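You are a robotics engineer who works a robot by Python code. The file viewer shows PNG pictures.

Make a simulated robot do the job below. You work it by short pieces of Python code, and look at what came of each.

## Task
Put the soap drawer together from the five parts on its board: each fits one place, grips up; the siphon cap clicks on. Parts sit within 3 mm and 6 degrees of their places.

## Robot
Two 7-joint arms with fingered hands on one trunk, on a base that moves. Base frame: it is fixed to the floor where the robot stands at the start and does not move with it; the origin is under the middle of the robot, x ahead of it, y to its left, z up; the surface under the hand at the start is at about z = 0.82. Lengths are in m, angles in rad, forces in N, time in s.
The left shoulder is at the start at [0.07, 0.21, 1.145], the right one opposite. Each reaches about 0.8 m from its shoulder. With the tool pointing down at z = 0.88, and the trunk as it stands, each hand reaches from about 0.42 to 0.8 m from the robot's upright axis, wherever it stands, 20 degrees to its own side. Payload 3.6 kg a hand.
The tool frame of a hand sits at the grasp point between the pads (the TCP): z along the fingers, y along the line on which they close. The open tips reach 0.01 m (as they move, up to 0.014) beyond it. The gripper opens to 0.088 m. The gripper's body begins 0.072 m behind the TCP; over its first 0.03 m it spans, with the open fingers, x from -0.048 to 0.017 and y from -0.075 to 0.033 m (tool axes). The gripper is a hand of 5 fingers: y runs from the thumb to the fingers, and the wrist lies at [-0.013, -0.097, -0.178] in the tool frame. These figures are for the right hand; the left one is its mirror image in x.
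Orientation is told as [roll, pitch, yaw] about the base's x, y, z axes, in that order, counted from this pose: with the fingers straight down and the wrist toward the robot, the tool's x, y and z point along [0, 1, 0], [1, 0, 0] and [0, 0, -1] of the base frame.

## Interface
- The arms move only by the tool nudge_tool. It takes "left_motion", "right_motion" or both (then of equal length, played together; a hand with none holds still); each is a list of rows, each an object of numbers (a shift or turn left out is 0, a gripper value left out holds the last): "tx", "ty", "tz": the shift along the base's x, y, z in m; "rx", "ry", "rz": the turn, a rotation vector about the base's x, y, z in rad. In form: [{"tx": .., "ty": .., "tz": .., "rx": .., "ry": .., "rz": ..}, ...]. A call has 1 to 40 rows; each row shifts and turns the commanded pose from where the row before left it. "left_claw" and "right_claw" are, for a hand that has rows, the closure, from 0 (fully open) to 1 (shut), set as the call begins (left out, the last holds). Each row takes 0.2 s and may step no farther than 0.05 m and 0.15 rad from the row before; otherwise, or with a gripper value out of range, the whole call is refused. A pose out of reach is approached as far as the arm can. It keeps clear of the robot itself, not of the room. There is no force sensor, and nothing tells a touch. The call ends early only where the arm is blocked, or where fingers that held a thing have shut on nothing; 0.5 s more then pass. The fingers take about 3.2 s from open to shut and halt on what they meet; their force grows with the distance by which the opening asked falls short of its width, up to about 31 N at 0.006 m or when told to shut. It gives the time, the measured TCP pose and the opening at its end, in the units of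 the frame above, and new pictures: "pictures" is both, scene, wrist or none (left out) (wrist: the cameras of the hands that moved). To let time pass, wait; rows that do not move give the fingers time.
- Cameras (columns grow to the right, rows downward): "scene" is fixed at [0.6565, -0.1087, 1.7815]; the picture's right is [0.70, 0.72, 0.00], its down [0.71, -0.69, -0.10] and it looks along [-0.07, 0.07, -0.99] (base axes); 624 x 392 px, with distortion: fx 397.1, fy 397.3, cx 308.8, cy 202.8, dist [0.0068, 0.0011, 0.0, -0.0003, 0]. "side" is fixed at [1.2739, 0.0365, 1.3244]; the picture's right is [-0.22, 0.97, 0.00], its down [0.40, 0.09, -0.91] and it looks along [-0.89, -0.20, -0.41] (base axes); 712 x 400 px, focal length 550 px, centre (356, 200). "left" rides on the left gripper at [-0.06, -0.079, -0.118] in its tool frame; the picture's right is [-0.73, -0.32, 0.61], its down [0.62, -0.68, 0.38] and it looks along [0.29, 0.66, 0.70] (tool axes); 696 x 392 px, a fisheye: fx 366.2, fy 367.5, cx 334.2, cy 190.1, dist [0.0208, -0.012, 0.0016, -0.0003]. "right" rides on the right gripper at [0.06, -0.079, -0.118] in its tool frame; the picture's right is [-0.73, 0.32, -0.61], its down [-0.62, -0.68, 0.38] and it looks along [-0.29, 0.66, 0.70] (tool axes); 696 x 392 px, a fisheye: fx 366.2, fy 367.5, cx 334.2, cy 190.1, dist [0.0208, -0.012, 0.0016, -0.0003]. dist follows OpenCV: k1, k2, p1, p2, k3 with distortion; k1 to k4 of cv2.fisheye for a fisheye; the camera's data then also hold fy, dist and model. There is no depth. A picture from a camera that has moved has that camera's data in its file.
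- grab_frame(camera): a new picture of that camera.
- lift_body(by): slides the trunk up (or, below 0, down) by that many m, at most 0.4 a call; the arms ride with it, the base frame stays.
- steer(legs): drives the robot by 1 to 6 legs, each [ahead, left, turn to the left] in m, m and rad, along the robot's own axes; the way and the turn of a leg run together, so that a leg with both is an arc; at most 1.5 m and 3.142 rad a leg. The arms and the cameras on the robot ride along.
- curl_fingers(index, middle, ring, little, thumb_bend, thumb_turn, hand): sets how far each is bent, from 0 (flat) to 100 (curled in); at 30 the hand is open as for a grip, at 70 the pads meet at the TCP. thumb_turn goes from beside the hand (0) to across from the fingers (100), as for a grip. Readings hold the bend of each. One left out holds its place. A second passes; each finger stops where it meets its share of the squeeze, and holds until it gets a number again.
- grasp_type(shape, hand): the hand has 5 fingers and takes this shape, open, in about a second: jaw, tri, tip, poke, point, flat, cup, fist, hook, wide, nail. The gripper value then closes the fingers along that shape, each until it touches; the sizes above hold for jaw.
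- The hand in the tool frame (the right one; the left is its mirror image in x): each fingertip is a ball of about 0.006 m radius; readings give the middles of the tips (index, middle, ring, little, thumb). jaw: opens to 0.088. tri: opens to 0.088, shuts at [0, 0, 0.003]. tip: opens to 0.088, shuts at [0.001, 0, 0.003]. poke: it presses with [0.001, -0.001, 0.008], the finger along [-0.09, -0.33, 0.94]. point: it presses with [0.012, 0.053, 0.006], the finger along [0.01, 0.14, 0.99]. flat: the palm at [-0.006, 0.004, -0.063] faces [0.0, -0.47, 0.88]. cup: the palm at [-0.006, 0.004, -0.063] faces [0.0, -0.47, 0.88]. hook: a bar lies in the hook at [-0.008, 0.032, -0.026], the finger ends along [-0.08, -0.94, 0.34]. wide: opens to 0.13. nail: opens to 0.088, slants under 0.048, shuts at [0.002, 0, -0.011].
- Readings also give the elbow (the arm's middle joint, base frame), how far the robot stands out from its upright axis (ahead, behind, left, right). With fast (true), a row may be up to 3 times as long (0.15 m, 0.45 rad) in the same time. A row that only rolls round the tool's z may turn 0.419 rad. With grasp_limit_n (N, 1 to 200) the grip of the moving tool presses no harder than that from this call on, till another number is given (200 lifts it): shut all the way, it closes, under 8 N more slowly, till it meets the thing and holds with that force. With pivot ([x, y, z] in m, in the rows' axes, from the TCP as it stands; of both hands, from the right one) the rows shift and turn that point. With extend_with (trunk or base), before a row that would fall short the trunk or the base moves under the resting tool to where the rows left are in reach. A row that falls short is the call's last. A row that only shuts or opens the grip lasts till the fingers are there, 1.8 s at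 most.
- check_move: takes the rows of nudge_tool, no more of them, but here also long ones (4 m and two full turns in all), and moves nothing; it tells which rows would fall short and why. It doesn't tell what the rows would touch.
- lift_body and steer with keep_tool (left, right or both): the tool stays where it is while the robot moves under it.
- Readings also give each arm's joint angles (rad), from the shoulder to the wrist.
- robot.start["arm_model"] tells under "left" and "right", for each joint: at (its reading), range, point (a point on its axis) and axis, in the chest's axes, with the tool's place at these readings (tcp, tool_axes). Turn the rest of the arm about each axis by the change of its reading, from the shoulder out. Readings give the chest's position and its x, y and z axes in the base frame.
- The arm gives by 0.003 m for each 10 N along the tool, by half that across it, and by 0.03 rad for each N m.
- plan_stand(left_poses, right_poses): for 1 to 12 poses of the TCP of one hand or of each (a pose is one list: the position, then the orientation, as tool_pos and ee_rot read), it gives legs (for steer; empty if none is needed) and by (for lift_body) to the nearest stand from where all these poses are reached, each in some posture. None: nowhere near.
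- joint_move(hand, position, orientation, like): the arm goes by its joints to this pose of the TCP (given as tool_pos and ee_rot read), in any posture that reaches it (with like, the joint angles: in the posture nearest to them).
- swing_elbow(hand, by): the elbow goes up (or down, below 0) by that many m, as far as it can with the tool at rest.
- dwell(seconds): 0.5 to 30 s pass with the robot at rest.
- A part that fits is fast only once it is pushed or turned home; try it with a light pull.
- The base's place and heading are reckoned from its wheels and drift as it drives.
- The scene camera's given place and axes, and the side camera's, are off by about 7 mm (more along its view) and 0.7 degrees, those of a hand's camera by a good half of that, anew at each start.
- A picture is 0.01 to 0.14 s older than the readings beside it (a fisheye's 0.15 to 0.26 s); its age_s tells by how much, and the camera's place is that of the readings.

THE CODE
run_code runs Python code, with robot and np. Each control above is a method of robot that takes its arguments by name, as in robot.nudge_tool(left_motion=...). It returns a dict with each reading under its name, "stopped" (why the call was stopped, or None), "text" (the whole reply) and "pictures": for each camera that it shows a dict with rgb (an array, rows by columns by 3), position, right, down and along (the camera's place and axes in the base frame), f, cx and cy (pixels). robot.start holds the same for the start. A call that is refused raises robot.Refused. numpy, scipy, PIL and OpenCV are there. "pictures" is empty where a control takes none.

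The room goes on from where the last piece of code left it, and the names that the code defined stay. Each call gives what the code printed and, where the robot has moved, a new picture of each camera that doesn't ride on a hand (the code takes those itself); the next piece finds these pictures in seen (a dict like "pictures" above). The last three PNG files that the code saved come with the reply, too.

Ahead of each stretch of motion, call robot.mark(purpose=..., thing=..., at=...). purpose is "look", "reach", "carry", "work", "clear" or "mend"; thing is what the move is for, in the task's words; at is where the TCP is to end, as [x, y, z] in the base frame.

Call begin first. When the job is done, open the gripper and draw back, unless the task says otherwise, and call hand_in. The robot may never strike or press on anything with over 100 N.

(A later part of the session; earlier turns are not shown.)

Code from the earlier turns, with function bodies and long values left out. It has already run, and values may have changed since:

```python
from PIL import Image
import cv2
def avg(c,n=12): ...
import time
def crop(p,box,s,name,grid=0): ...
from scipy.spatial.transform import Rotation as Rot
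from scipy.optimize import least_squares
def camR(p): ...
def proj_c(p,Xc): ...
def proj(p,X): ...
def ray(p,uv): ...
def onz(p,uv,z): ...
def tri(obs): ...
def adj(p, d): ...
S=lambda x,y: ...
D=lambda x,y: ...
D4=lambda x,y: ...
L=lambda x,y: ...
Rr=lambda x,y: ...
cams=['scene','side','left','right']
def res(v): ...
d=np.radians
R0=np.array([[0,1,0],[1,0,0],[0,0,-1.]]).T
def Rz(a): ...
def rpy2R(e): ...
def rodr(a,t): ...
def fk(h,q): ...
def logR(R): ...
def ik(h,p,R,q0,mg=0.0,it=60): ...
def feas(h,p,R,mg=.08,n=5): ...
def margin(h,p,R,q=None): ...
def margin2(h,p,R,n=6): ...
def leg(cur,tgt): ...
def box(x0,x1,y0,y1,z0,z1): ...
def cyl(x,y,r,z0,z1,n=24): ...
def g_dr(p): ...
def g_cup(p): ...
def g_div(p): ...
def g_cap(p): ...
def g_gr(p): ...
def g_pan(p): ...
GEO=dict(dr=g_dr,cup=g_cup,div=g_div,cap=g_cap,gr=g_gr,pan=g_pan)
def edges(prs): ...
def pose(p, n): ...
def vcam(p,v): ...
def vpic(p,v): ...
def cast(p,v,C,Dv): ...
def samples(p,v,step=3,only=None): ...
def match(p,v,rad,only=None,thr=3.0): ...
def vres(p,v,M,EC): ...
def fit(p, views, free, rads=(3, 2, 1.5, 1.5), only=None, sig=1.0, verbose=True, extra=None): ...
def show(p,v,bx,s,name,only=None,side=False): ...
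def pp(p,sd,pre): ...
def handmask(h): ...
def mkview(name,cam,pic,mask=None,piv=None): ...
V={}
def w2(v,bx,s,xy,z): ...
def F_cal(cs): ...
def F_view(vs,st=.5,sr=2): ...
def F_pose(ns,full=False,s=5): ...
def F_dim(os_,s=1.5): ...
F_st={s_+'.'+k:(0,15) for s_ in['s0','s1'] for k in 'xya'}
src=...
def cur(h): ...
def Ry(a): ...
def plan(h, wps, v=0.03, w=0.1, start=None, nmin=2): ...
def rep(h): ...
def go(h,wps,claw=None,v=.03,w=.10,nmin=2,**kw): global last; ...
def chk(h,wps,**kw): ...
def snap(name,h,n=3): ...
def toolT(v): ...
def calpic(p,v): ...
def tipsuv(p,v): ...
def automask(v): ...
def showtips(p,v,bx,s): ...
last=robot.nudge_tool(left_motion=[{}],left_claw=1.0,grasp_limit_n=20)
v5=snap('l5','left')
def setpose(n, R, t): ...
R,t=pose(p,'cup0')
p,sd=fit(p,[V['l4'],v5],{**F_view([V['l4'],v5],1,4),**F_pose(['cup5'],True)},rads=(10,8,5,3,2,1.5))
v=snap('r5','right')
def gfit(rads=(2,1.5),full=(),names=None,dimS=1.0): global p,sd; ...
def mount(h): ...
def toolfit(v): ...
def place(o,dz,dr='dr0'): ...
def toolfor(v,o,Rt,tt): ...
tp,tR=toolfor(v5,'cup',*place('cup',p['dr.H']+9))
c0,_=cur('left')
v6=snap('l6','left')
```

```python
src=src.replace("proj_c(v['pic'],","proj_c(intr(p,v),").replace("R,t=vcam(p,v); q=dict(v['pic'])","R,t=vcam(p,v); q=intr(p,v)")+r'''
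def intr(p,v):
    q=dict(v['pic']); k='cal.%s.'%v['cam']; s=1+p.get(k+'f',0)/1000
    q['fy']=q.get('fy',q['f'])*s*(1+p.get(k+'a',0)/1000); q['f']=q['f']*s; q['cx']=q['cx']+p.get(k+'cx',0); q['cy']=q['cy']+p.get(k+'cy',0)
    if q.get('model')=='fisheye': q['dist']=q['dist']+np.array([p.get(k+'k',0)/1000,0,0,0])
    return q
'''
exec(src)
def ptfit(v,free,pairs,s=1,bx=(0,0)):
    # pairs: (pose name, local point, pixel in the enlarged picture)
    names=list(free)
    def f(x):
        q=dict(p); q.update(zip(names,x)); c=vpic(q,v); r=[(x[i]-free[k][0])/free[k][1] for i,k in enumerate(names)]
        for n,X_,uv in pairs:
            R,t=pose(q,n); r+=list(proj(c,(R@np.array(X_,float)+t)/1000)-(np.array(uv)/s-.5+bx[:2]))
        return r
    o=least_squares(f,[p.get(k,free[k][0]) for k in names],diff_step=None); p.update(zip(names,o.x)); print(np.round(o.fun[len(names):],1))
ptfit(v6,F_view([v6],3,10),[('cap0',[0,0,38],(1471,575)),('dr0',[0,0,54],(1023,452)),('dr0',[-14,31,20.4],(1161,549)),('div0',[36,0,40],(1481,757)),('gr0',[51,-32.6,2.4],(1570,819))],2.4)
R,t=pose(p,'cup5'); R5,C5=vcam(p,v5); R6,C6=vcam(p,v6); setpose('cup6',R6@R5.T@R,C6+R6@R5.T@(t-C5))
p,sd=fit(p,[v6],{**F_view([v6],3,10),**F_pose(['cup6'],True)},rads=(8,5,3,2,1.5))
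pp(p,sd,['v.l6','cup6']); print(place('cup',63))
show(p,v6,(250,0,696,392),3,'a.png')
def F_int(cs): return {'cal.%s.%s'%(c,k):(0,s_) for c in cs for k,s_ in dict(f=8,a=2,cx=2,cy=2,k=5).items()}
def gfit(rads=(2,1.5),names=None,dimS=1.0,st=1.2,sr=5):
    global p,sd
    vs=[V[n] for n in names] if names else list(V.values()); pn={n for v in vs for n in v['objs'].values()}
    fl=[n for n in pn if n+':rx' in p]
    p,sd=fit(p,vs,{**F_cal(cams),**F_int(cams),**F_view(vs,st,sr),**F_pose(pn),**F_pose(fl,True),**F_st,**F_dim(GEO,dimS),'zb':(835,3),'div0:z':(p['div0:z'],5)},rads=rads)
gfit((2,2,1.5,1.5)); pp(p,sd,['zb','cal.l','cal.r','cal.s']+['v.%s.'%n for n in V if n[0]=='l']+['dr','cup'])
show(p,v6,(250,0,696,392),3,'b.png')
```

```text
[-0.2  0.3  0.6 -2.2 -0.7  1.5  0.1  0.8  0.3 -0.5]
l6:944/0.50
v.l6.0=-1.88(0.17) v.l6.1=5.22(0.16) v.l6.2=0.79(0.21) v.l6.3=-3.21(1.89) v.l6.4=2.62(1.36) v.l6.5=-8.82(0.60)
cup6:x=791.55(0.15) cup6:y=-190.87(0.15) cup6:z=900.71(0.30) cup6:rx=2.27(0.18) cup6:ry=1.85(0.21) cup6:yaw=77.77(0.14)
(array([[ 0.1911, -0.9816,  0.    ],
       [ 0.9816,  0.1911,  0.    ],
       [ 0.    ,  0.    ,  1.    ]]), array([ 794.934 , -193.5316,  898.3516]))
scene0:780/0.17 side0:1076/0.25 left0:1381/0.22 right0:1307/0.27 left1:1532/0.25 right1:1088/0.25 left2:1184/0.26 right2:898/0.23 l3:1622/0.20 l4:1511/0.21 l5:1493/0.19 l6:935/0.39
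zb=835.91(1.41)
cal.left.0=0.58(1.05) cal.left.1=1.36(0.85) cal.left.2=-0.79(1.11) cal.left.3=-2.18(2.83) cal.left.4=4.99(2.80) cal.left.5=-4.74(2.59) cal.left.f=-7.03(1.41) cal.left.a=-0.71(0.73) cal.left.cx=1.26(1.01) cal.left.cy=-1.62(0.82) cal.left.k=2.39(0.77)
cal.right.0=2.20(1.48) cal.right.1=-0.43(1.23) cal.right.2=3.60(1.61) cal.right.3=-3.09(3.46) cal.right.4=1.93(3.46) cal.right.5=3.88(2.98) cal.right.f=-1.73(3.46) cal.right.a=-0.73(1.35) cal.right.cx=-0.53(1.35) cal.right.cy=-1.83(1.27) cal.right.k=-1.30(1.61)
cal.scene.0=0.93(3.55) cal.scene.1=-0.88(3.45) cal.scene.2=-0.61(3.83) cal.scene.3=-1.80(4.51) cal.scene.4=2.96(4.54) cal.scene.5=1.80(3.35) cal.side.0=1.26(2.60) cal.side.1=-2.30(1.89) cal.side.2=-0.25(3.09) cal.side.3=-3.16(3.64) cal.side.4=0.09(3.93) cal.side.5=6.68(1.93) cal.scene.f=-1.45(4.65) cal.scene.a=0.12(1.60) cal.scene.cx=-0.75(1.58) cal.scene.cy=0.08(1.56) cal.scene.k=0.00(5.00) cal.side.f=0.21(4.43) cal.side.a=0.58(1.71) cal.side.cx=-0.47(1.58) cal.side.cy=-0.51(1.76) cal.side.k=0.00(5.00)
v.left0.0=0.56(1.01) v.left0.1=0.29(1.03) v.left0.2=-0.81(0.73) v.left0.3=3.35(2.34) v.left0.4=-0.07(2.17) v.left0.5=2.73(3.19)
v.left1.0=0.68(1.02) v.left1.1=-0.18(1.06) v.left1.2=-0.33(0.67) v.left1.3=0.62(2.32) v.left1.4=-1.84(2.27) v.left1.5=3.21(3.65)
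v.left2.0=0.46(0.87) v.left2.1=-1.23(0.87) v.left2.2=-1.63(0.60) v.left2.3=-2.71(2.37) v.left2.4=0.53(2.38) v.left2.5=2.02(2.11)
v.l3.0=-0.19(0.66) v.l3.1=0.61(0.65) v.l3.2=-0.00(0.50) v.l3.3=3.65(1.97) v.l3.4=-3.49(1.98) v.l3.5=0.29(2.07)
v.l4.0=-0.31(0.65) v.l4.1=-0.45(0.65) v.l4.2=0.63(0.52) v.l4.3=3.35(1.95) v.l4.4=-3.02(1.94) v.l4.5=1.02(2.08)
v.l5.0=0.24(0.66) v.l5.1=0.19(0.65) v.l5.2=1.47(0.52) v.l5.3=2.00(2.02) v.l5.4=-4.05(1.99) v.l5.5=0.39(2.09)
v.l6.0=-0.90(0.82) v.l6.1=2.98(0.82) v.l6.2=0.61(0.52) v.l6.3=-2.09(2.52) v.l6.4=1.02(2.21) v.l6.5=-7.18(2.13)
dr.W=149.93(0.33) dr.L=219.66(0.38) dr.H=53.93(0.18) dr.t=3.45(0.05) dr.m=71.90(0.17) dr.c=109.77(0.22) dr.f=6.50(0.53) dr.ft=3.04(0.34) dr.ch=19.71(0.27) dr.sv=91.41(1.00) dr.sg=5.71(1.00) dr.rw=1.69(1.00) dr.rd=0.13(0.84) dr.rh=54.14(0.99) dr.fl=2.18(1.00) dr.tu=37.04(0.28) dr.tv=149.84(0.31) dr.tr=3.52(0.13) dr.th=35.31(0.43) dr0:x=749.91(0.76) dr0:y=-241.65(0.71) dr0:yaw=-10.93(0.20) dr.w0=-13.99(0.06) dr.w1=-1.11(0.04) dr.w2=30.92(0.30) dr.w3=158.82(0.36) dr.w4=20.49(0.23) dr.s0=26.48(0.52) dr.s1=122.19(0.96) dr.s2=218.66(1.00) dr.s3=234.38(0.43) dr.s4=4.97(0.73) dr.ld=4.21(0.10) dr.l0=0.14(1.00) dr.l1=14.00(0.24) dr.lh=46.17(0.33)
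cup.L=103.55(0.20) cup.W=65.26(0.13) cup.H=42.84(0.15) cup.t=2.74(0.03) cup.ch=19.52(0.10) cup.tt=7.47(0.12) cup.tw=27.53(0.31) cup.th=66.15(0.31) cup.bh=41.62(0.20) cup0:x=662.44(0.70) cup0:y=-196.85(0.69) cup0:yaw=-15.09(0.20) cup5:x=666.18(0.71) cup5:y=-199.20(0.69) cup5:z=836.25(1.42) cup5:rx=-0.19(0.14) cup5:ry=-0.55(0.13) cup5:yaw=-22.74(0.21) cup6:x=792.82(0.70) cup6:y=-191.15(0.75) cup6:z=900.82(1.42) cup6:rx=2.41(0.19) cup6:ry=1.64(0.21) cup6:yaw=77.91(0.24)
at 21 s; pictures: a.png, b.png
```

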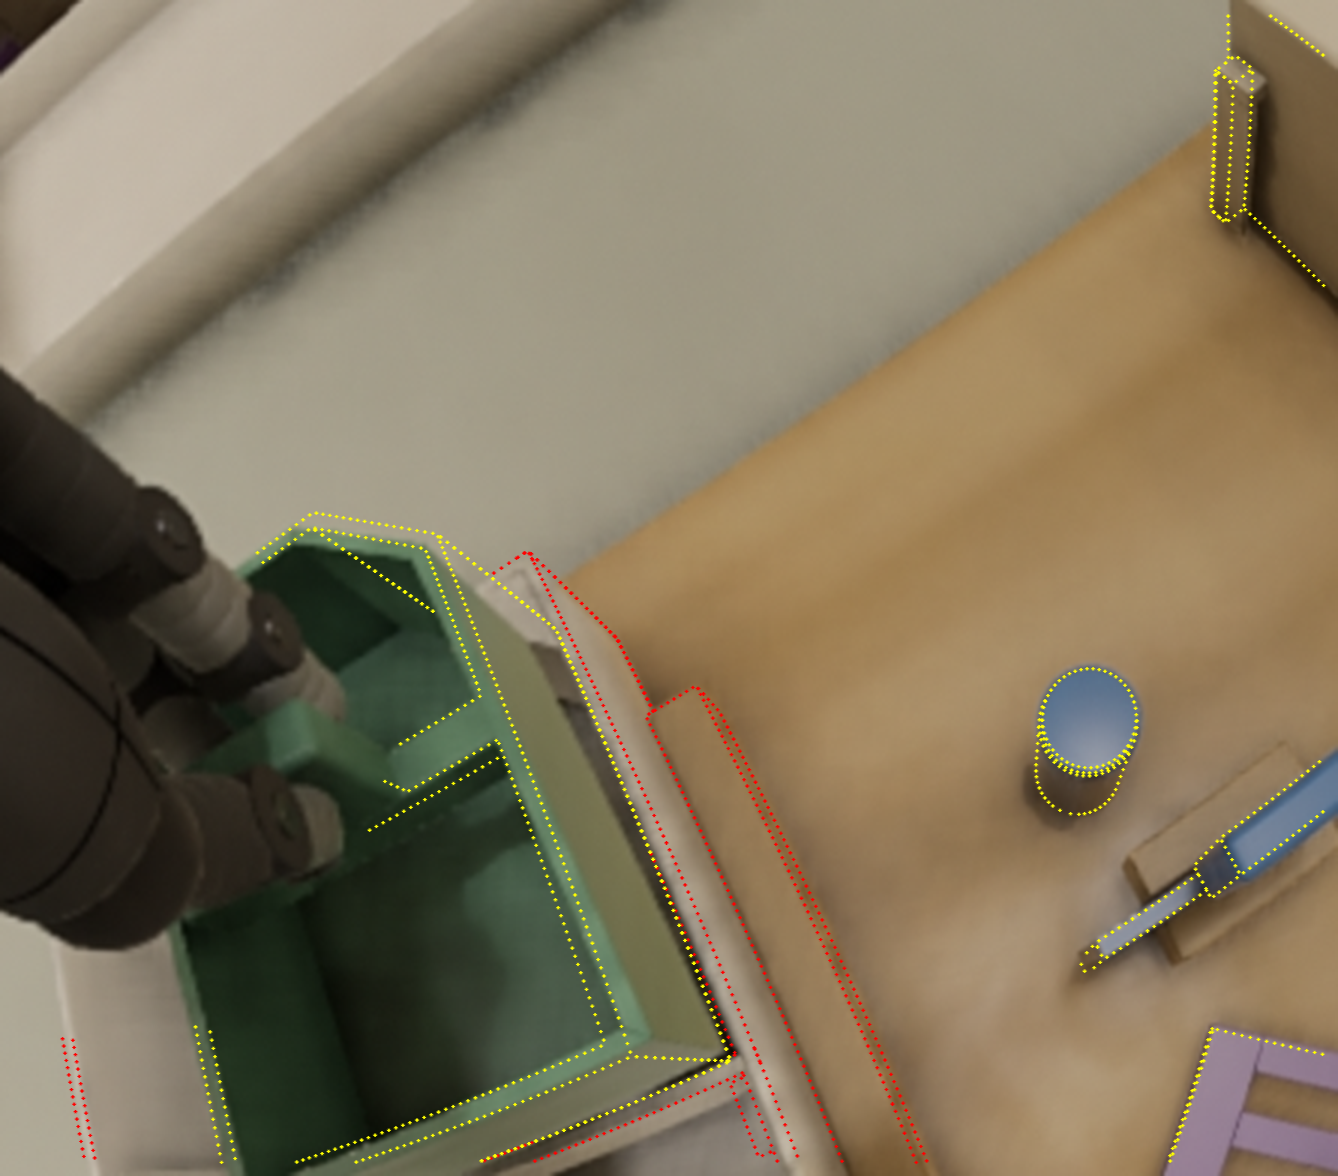

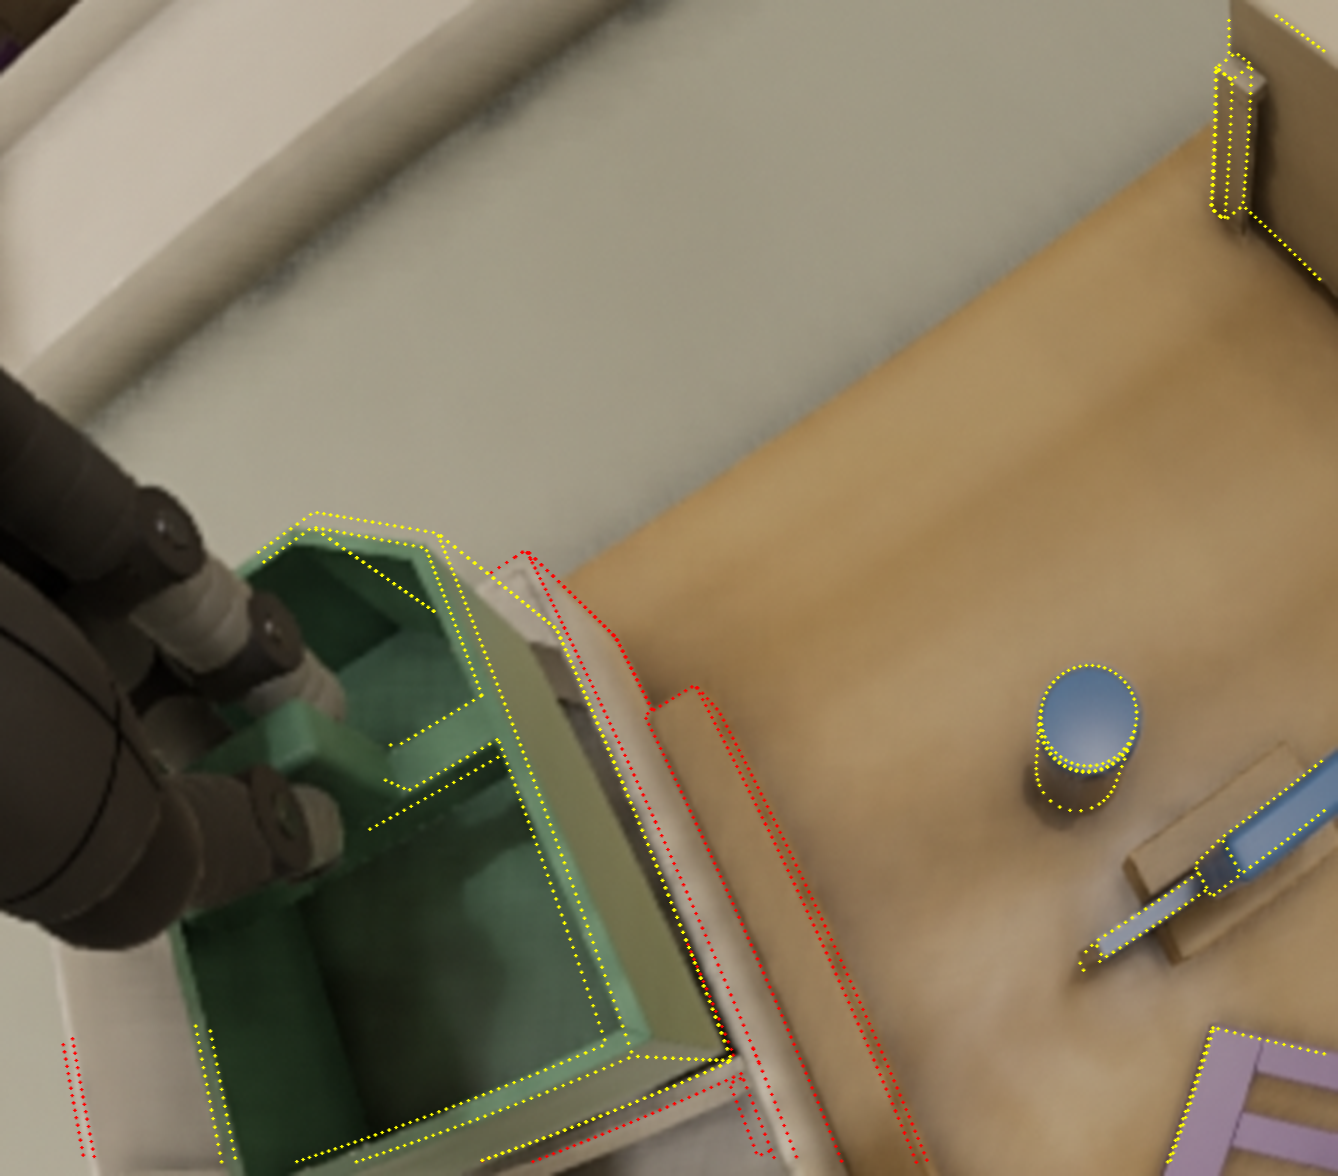

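```python
def zoom(pic,bx,s,name=None,lo=None,hi=None,g=1):
    a=pic['rgb'][bx[1]:bx[3],bx[0]:bx[2]].astype(float); lo=np.percentile(a,1) if lo is None else lo; hi=np.percentile(a,99.8) if hi is None else hi
    a=(np.clip((a-lo)/(hi-lo),0,1)**g*255).astype(np.uint8); im=Image.fromarray(a).resize((int(a.shape[1]*s),int(a.shape[0]*s)),Image.LANCZOS)
    if name: im.save(name)
    return np.array(im)
zoom(v6['pic'],(260,160,570,392),5,'a.png')
zoom(v5['pic'],(540,220,696,392),6,'b.png')
zoom(V['left2']['pic'],(380,235,600,392),7,'c.png',lo=70)
```

```text
at 21 s; pictures: a.png, b.png, c.png
```

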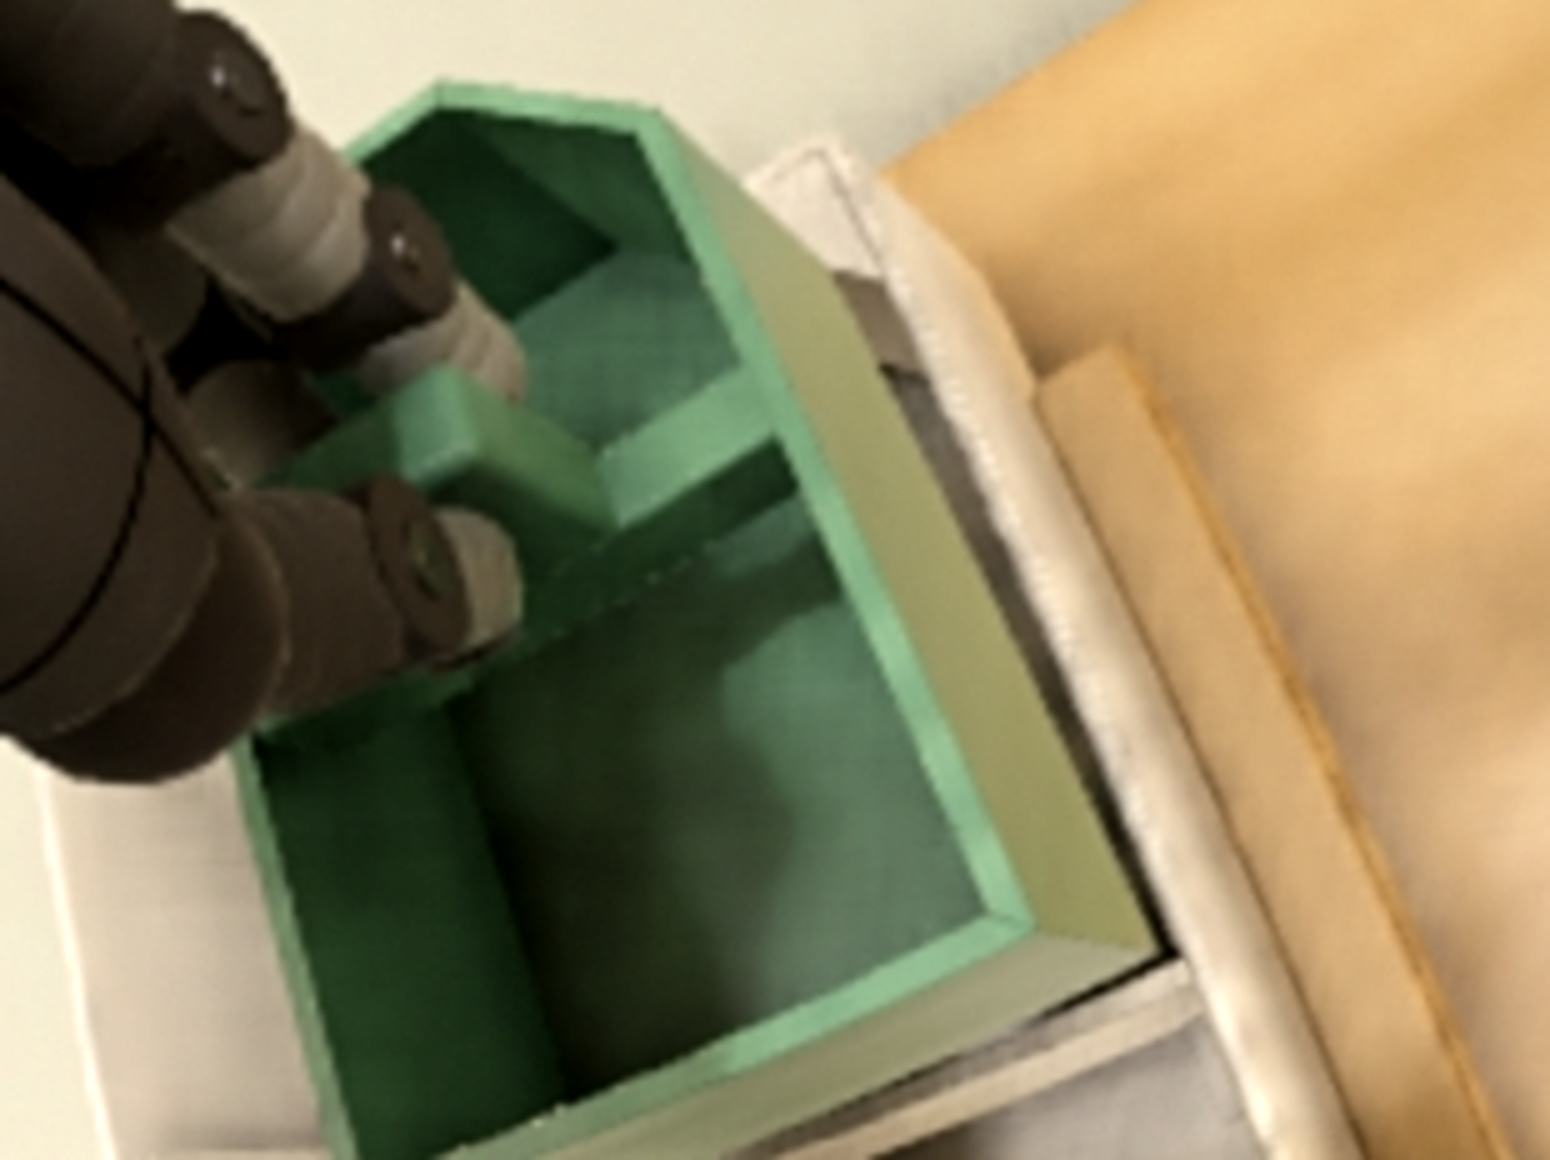

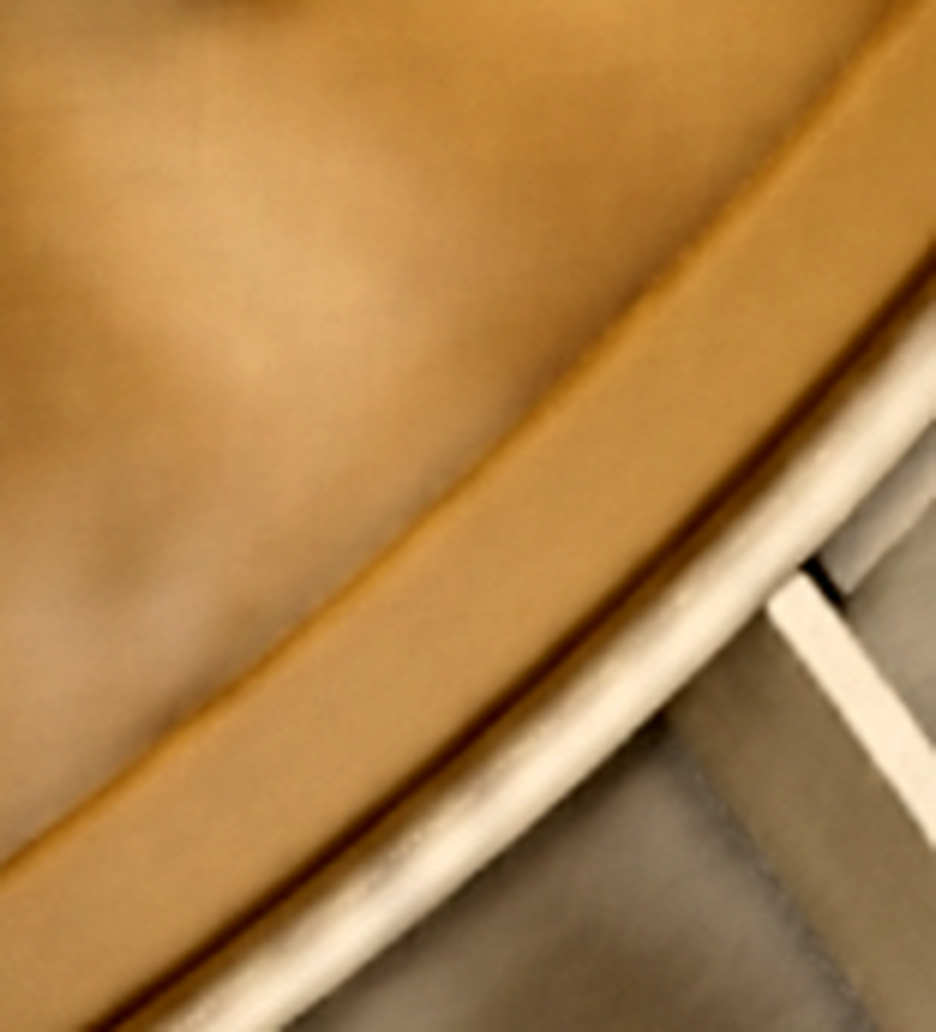

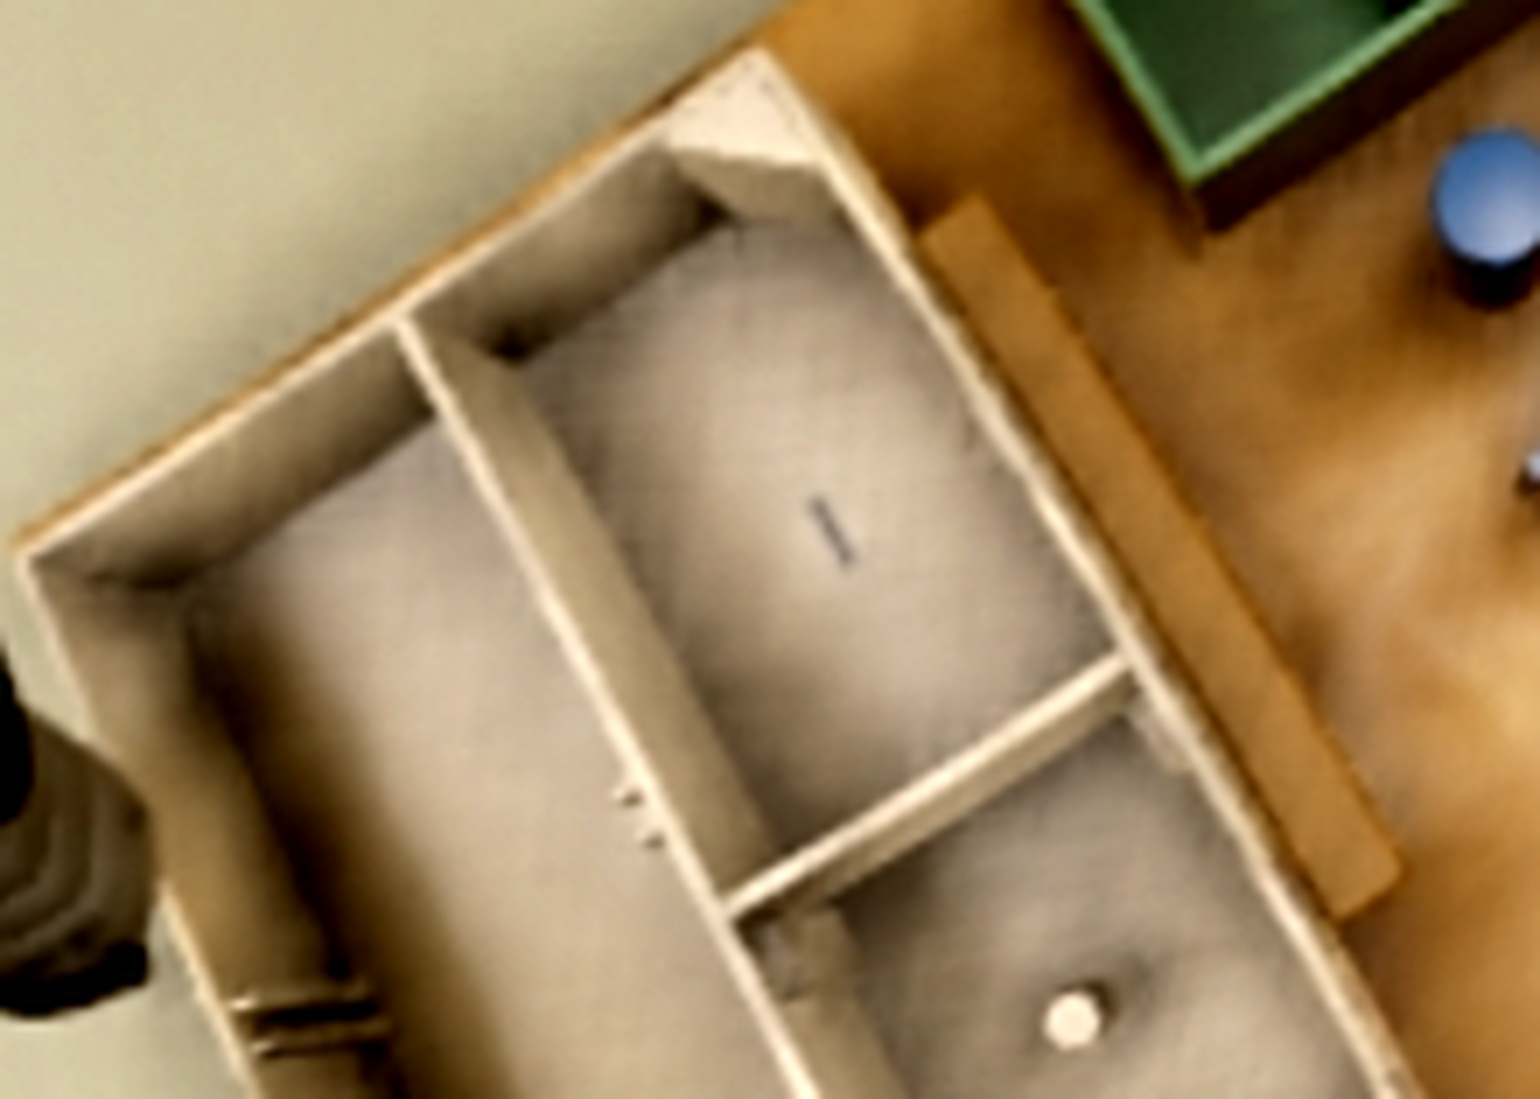

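```python
src=src.replace("""out[o]=dict(ei=ei[ok],s=s_[ok],uv=uv[ok],n=np.c_[-tg[:,1],tg[:,0]][ok],sil=sil[ok])""",
"""nrm=np.c_[-tg[:,1],tg[:,0]]; sgn=np.sign(((proj_c(intr(p,v),(Xw+.1*N-C)@Rc)-uv)*nrm).sum(1))
        a1=(n1[:,2]>.9)&(np.abs(t1-dist)<.8); a2=(n2[:,2]>.9)&(np.abs(t2-dist)<.8)
        pol=(a1*1.-a2)*sgn*((o1==o2)|(o=='dr'))
        if o=='dr':
            Xl=(Xw-t)@R; wood=((Xl[:,0]<-.3)&(Xl[:,1]<200))|((Xl[:,1]>p['dr.L']+.2)); pol[wood]=0
            ok&=~((Xl[:,2]<.5)|(wood&(Xl[:,0]>-5)&(Xl[:,1]<200)))
            ok&=~(~sil&((Xl[:,0]<.1)|(Xl[:,0]>p['dr.W']-.1))&(Xl[:,1]<p['dr.L']-4)&~wood)
        out[o]=dict(ei=ei[ok],s=s_[ok],uv=uv[ok],n=nrm[ok],sil=sil[ok],pol=pol[ok])""")
src=src.replace("        sc_=np.where(pk&(G>thr)","        pk&=(pr[:,4:,1]-pr[:,:-4,1])*m['pol'][:,None]>=0\n        sc_=np.where(pk&(G>thr)")
src=src.replace("H-6,p['cup.bh']","p['cup.bl'],p['cup.bh']")
exec(src)
p['cup.bl']=30.
NOM={k:(p[k],1.5) for k in p if k.split('.')[0] in GEO}
NOM.update({'dr.t':(2.6,.05),'cup.t':(2.5,.1),'dr.rd':(4,.7),'dr.rw':(2,.3),'dr.sg':(5.5,1),'dr.ft':(2.6,.3),'dr.l0':(1.5,1),'dr.rh':(52,2),'pan.hg':(5,.5),'pan.hi':(83,.7),'dr.fl':(2.5,.1),'cap.r':(9.3,.5),'cap.r2':(9.3,.5),'dr.W':(149,1.5),'dr.L':(218.6,1.5),'dr.m':(71.4,1.5),'dr.c':(109.3,1.5),'dr.s2':(220,.5)})
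for k in NOM: p[k]=float(NOM[k][0])
def F_dim(os_,s=1): return {k:(m,s_*s) for k,(m,s_) in NOM.items() if k.split('.')[0] in os_}
T,H,c_=p['dr.t'],p['dr.H'],p['dr.c']; z5=lambda x,y:((260+x/5)*2.4,(160+y/5)*2.4)
ptfit(v6,F_view([v6],3,10),[('cap0',[0,0,38],(1471,575)),('dr0',[T,T,H],z5(820,148)),('dr0',[T,T+20,H],z5(883,278)),('dr0',[T,c_-T/2,H],z5(1178,957)),('dr0',[-14,31,20.4],z5(1112,345)),('div0',[36,0,40],(1481,757)),('gr0',[51,-32.6,2.4],(1570,819))],2.4)
a,b,Hc,ch=p['cup.L']/2,p['cup.W']/2,p['cup.H'],p['cup.ch']
ptfit(v6,F_pose(['cup6'],True),[('cup6',[-a,b-ch,Hc],(440,80)),('cup6',[-a+ch,b,Hc],(657,108)),('cup6',[a,b,Hc],(1033,928)),('cup6',[a,b,0],(1160,950)),('cup6',[4,-b+2.5,41.5],(250,735)),('cup6',[4,13.5,41.5],(620,527))],5,(260,160))
p,sd=fit(p,[v6],{**F_view([v6],3,10),**F_pose(['cup6'],True)},rads=(4,3,2,1.5))
gfit((2,2,1.5,1.5)); pp(p,sd,['zb','cal.l','cal.r']+['v.%s.'%n for n in V if n[0]=='l']+['dr','cup'])
def err(v,o,dz=0,dr='dr0'):
    Rt,tt=place(o,dz,dr); R,t=pose(p,v['objs'][o]); Rd,_=pose(p,dr)
    print(o,'off its place (drawer axes): mm',(Rd.T@(t-tt)).round(2),'deg',np.degrees(Rd.T@logR(R@Rt.T)).round(2))
err(v6,'cup')
show(p,v6,(250,0,696,392),3,'b.png')
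```

```text
[-0.2 -0.5 -0.1 -0.1 -0.2 -0.5  1.3 -0.5 -0.3 -0.1 -0.7  1.2  0.5  0.5]
[ 0.1 -0.3 -0.5 -0.5 -0.3 -0.2 -0.4  0.5  0.5  0.7  0.6 -0.2]
l6:990/0.26
scene0:707/0.24 side0:1078/0.15 left0:1316/0.23 right0:1207/0.28 left1:1399/0.26 right1:972/0.23 left2:1126/0.19 right2:837/0.21 l3:1439/0.19 l4:1326/0.21 l5:1280/0.20 l6:1013/0.24
zb=836.02(1.42)
cal.left.0=-0.62(1.05) cal.left.1=2.35(0.85) cal.left.2=-1.12(1.12) cal.left.3=-2.14(2.83) cal.left.4=0.72(2.82) cal.left.5=-5.41(2.59) cal.left.f=-5.50(1.61) cal.left.a=0.44(0.74) cal.left.cx=-1.09(1.03) cal.left.cy=-0.17(0.84) cal.left.k=3.01(0.78)
cal.right.0=1.89(1.49) cal.right.1=0.11(1.24) cal.right.2=3.49(1.63) cal.right.3=-3.03(3.48) cal.right.4=2.41(3.47) cal.right.5=3.77(2.98) cal.right.f=-1.47(3.55) cal.right.a=-0.43(1.37) cal.right.cx=-1.17(1.35) cal.right.cy=-1.45(1.28) cal.right.k=-1.47(1.65)
v.left0.0=0.04(1.01) v.left0.1=0.03(1.03) v.left0.2=-0.91(0.75) v.left0.3=3.28(2.37) v.left0.4=0.25(2.21) v.left0.5=3.90(3.18)
v.left1.0=0.51(1.03) v.left1.1=-0.06(1.06) v.left1.2=0.37(0.69) v.left1.3=1.70(2.35) v.left1.4=-2.18(2.30) v.left1.5=3.08(3.66)
v.left2.0=1.41(0.87) v.left2.1=-1.24(0.86) v.left2.2=-1.26(0.61) v.left2.3=-1.84(2.37) v.left2.4=2.77(2.36) v.left2.5=1.33(2.11)
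v.l3.0=0.09(0.66) v.l3.1=0.64(0.65) v.l3.2=-0.29(0.50) v.l3.3=1.25(1.97) v.l3.4=0.57(2.04) v.l3.5=1.74(2.07)
v.l4.0=-0.41(0.65) v.l4.1=-0.27(0.65) v.l4.2=0.20(0.53) v.l4.3=0.03(1.96) v.l4.4=-0.70(2.00) v.l4.5=2.72(2.08)
v.l5.0=0.27(0.66) v.l5.1=0.37(0.65) v.l5.2=0.92(0.54) v.l5.3=-0.45(2.03) v.l5.4=-0.09(2.17) v.l5.5=2.35(2.10)
v.l6.0=-0.82(0.82) v.l6.1=2.12(0.82) v.l6.2=1.03(0.52) v.l6.3=1.32(2.51) v.l6.4=5.28(2.18) v.l6.5=-8.84(2.14)
dr.W=149.30(0.37) dr.L=219.44(0.42) dr.H=53.03(0.24) dr.t=2.67(0.04) dr.m=71.33(0.18) dr.c=109.60(0.23) dr.f=6.94(0.59) dr.ft=2.63(0.23) dr.ch=20.01(0.24) dr.sv=90.80(0.28) dr.sg=6.12(0.42) dr.rw=1.91(0.24) dr.rd=3.76(0.44) dr.rh=52.20(0.86) dr.fl=2.50(0.10) dr.tu=36.32(0.30) dr.tv=149.71(0.33) dr.tr=3.53(0.13) dr.th=34.48(0.48) dr0:x=750.30(0.76) dr0:y=-242.44(0.72) dr0:yaw=-10.99(0.20) dr.w0=-14.73(0.10) dr.w1=-1.11(1.50) dr.w2=30.31(0.36) dr.w3=158.67(0.43) dr.w4=19.74(0.30) dr.s0=26.11(0.76) dr.s1=122.22(1.39) dr.s2=219.92(0.43) dr.s3=234.60(0.49) dr.s4=3.99(0.97) dr.ld=4.07(0.11) dr.l0=0.98(0.41) dr.l1=14.44(0.22) dr.lh=44.97(0.36)
cup.L=103.79(0.22) cup.W=65.34(0.15) cup.H=42.25(0.17) cup.t=2.70(0.03) cup.ch=19.63(0.10) cup.tt=7.53(0.12) cup.tw=27.59(0.29) cup.th=66.09(0.33) cup.bh=40.97(0.21) cup0:x=661.72(0.70) cup0:y=-197.50(0.69) cup0:yaw=-15.10(0.20) cup5:x=665.37(0.71) cup5:y=-199.76(0.70) cup5:z=836.19(1.43) cup5:rx=-0.10(0.14) cup5:ry=-0.34(0.15) cup5:yaw=-22.73(0.21) cup6:x=797.64(0.71) cup6:y=-193.25(0.75) cup6:z=901.39(1.42) cup6:rx=0.96(0.16) cup6:ry=-1.73(0.14) cup6:yaw=81.37(0.21) cup.bl=28.65(0.33)
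cup off its place (drawer axes): mm [ 0.77  1.84 65.37] deg [ 1.24 -1.54  2.36]
at 21 s; pictures: b.png
```

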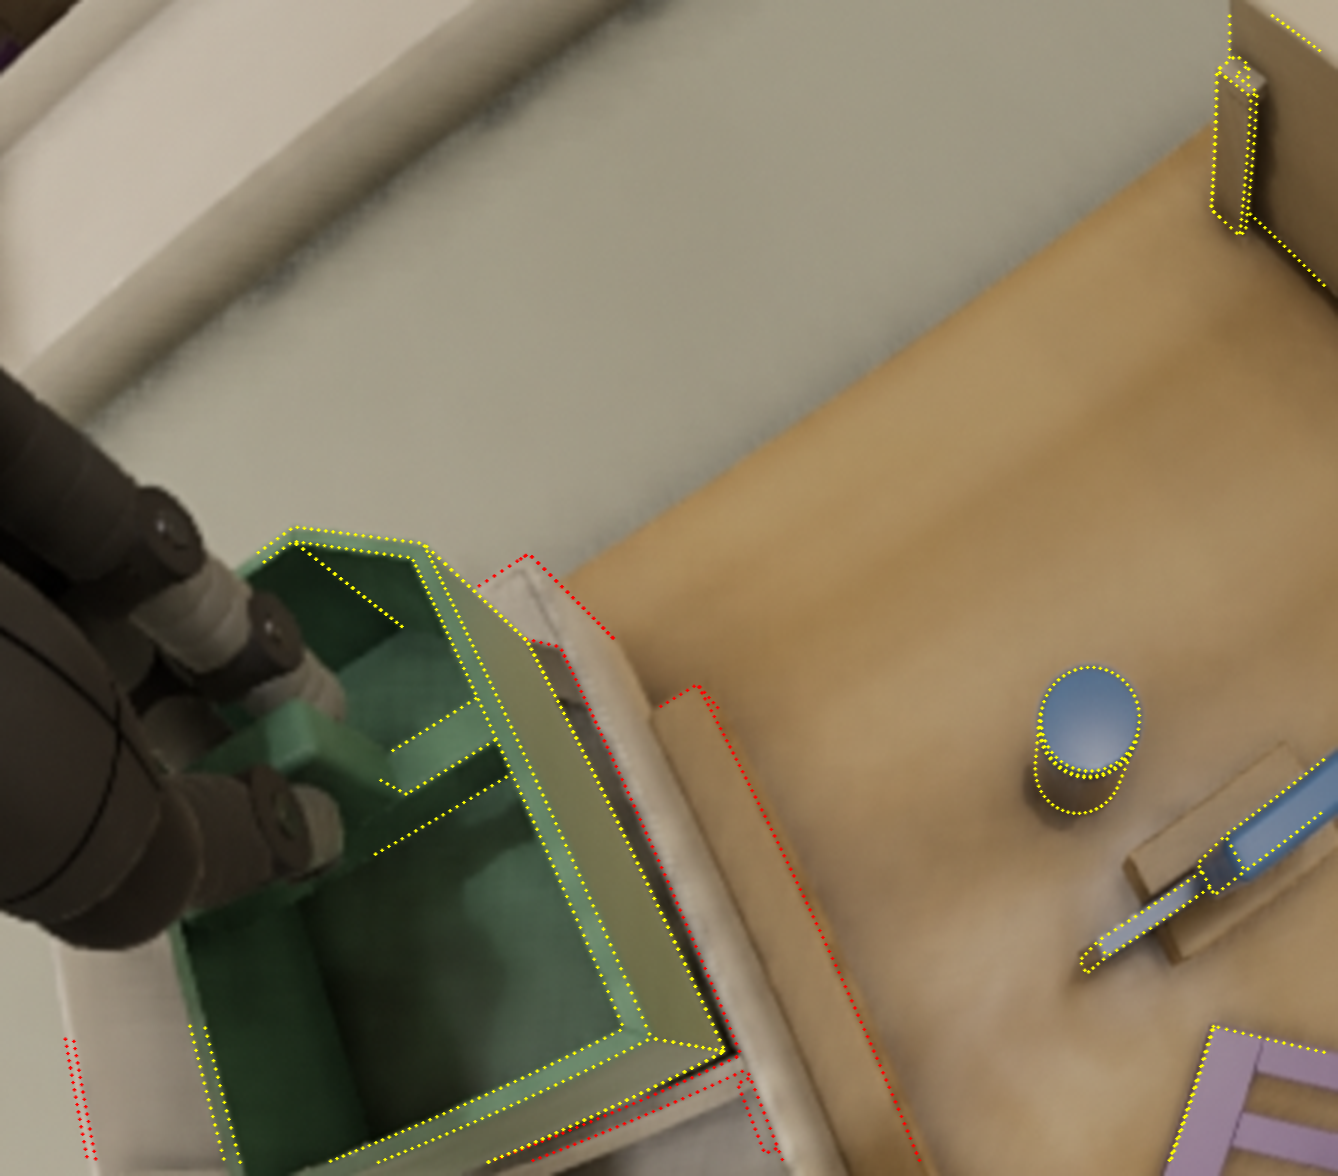

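```python
def rel(v,wps,claw=None,v_=.01,w=.05,nmin=2,**kw):
    global last
    h=v['cam']; R,t=toolfit(v); a={h+'_motion':plan(h,wps,v_,w,start=(t,R),nmin=nmin)}
    if claw is not None: a[h+'_claw']=claw
    last=robot.nudge_tool(**a,**kw); rep(h)
cnt=[7]
def track(pv,o,rads=(5,3,2,1.5,1.5),held=True):
    h=pv['cam']; n=h[0]+str(cnt[0]); on=o+str(cnt[0]); cnt[0]+=1
    v=snap(n,h); automask(v); v['objs']=dict(pv['objs']); v['objs'][o]=on
    for i in range(6): p['v.%s.%d'%(n,i)]=p.get('v.%s.%d'%(pv['name'],i),0)
    R,t=pose(p,pv['objs'][o]); Ra,Ca=vcam(p,pv)
    def ride():
        Rb,Cb=vcam(p,v)
        setpose(on,Rb@Ra.T@R,Cb+Rb@Ra.T@(t-Ca)) if held else setpose(on,R,t)
    ride(); Fv={k:(p[k],s_) for k,(m,s_) in F_view([v],1.2,4).items()}
    q,_=fit(p,[v],Fv,rads=rads[:3],only=[k for k in v['objs'] if k!=o],verbose=False); p.update(q); ride()
    q,s_=fit(p,[v],{**Fv,**F_pose([on],True)},rads=rads); p.update(q); pp(p,s_,['v.%s.'%n,on+':']); err(v,o,dr=v['objs']['dr']); return v
rel(v6,[toolfor(v6,'cup',*place('cup',p['dr.H']+3))])
v7=track(v6,'cup'); show(p,v7,(260,150,600,392),4,'a.png')
```

```text
t 22.0 stopped None pos [0.7949, -0.1973, 0.9468] rot [ -1.26  -1.26 -95.63] open 0.0015 q [1.798, 0.511, -1.92, 1.765, 1.028, -1.164, 1.529]
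l7:682/0.46
v.l7.0=-0.92(0.12) v.l7.1=0.27(0.15) v.l7.2=0.98(0.17) v.l7.3=1.79(1.59) v.l7.4=4.14(1.04) v.l7.5=1.24(0.61)
cup7:x=799.20(0.24) cup7:y=-193.86(0.20) cup7:z=892.14(0.44) cup7:rx=0.24(0.35) cup7:ry=-1.24(0.38) cup7:yaw=79.30(0.22)
cup off its place (drawer axes): mm [ 2.41  1.55 56.12] deg [ 0.47 -1.17  0.29]
at 22 s; pictures: scene, side, a.png
```

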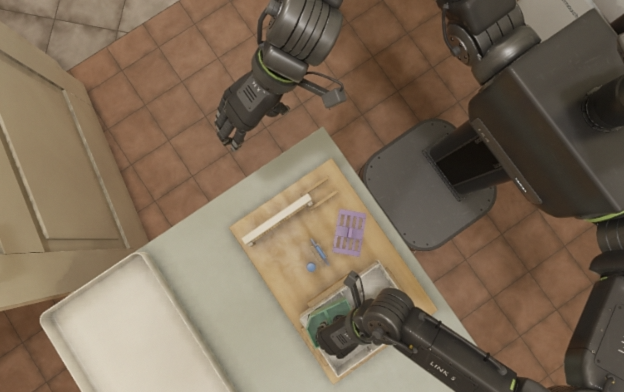

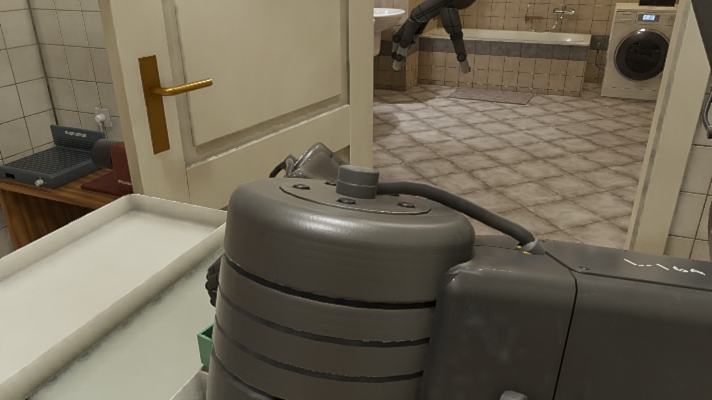

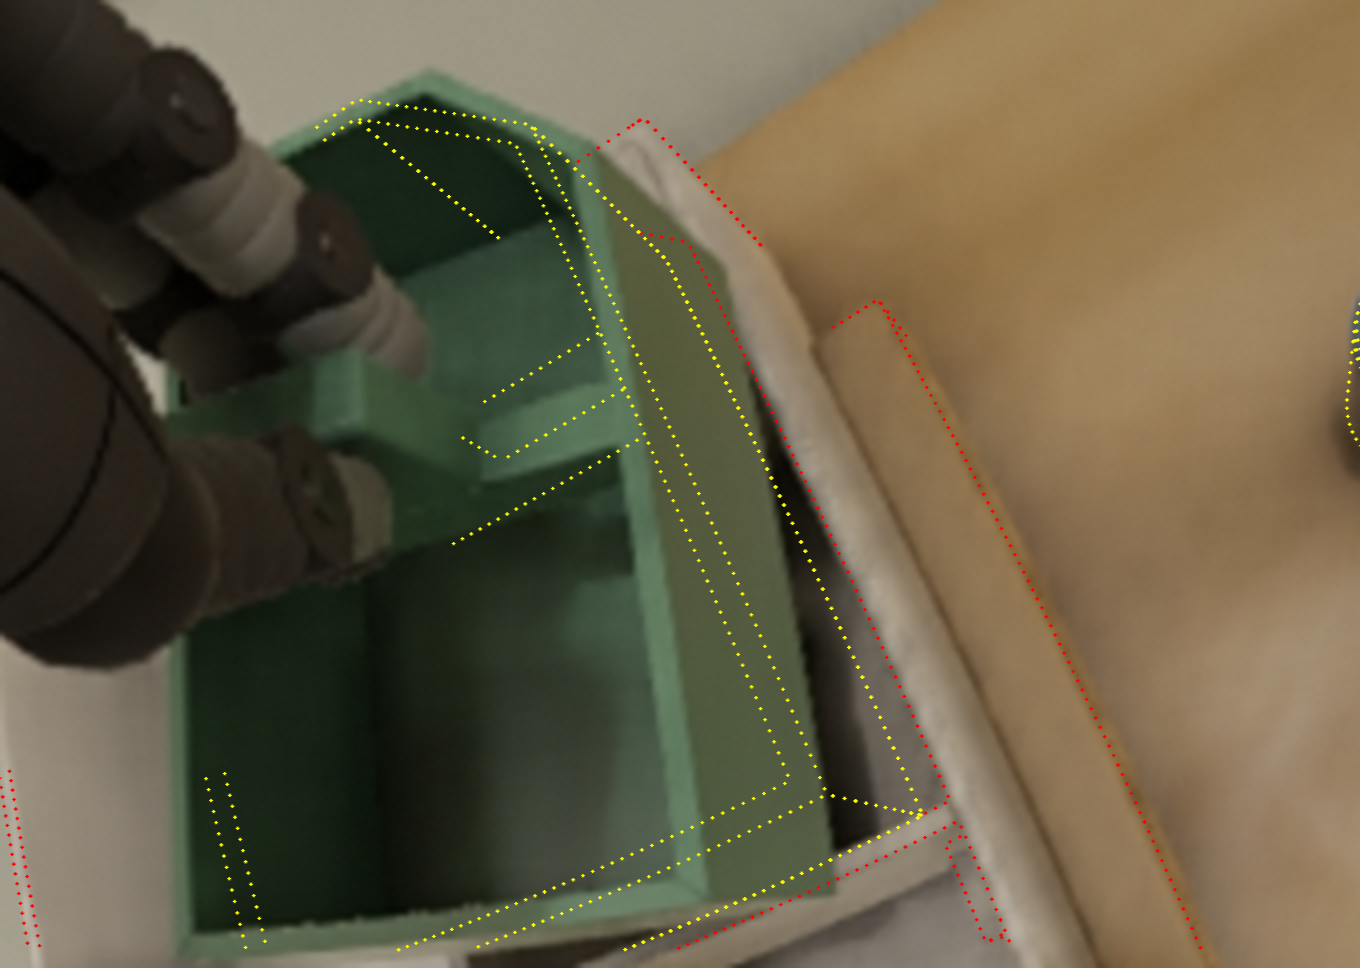

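```python
print(last['left_fingertips'],last['left_bend'])
ims=[]
for i in range(6):
    r=robot.grab_frame(camera='left'); print(r['text'][:100],r['taken']); ims.append(zoom(r['pictures']['left'],(240,140,520,392),2,lo=0,hi=200,g=.7)); time.sleep(.3)
Image.fromarray(np.vstack([np.hstack(ims[:3]),np.hstack(ims[3:])])).save('a.png')
zoom(seen['scene'],(280,260,440,392),7,'b.png')
```

```text
[[-0.007, 0.0027, 0.0039], [0.0096, 0.0072, 0.0026], [0.021, -0.0038, -0.055], [0.0309, -0.0049, -0.0585], [0.0034, -0.012, 0.0016]] [70.0, 70.0, 100.0, 100.0, 64.0, 100.0]
taken 
taken 
taken 
taken 
taken 
taken
at 22 s; pictures: a.png, b.png
```

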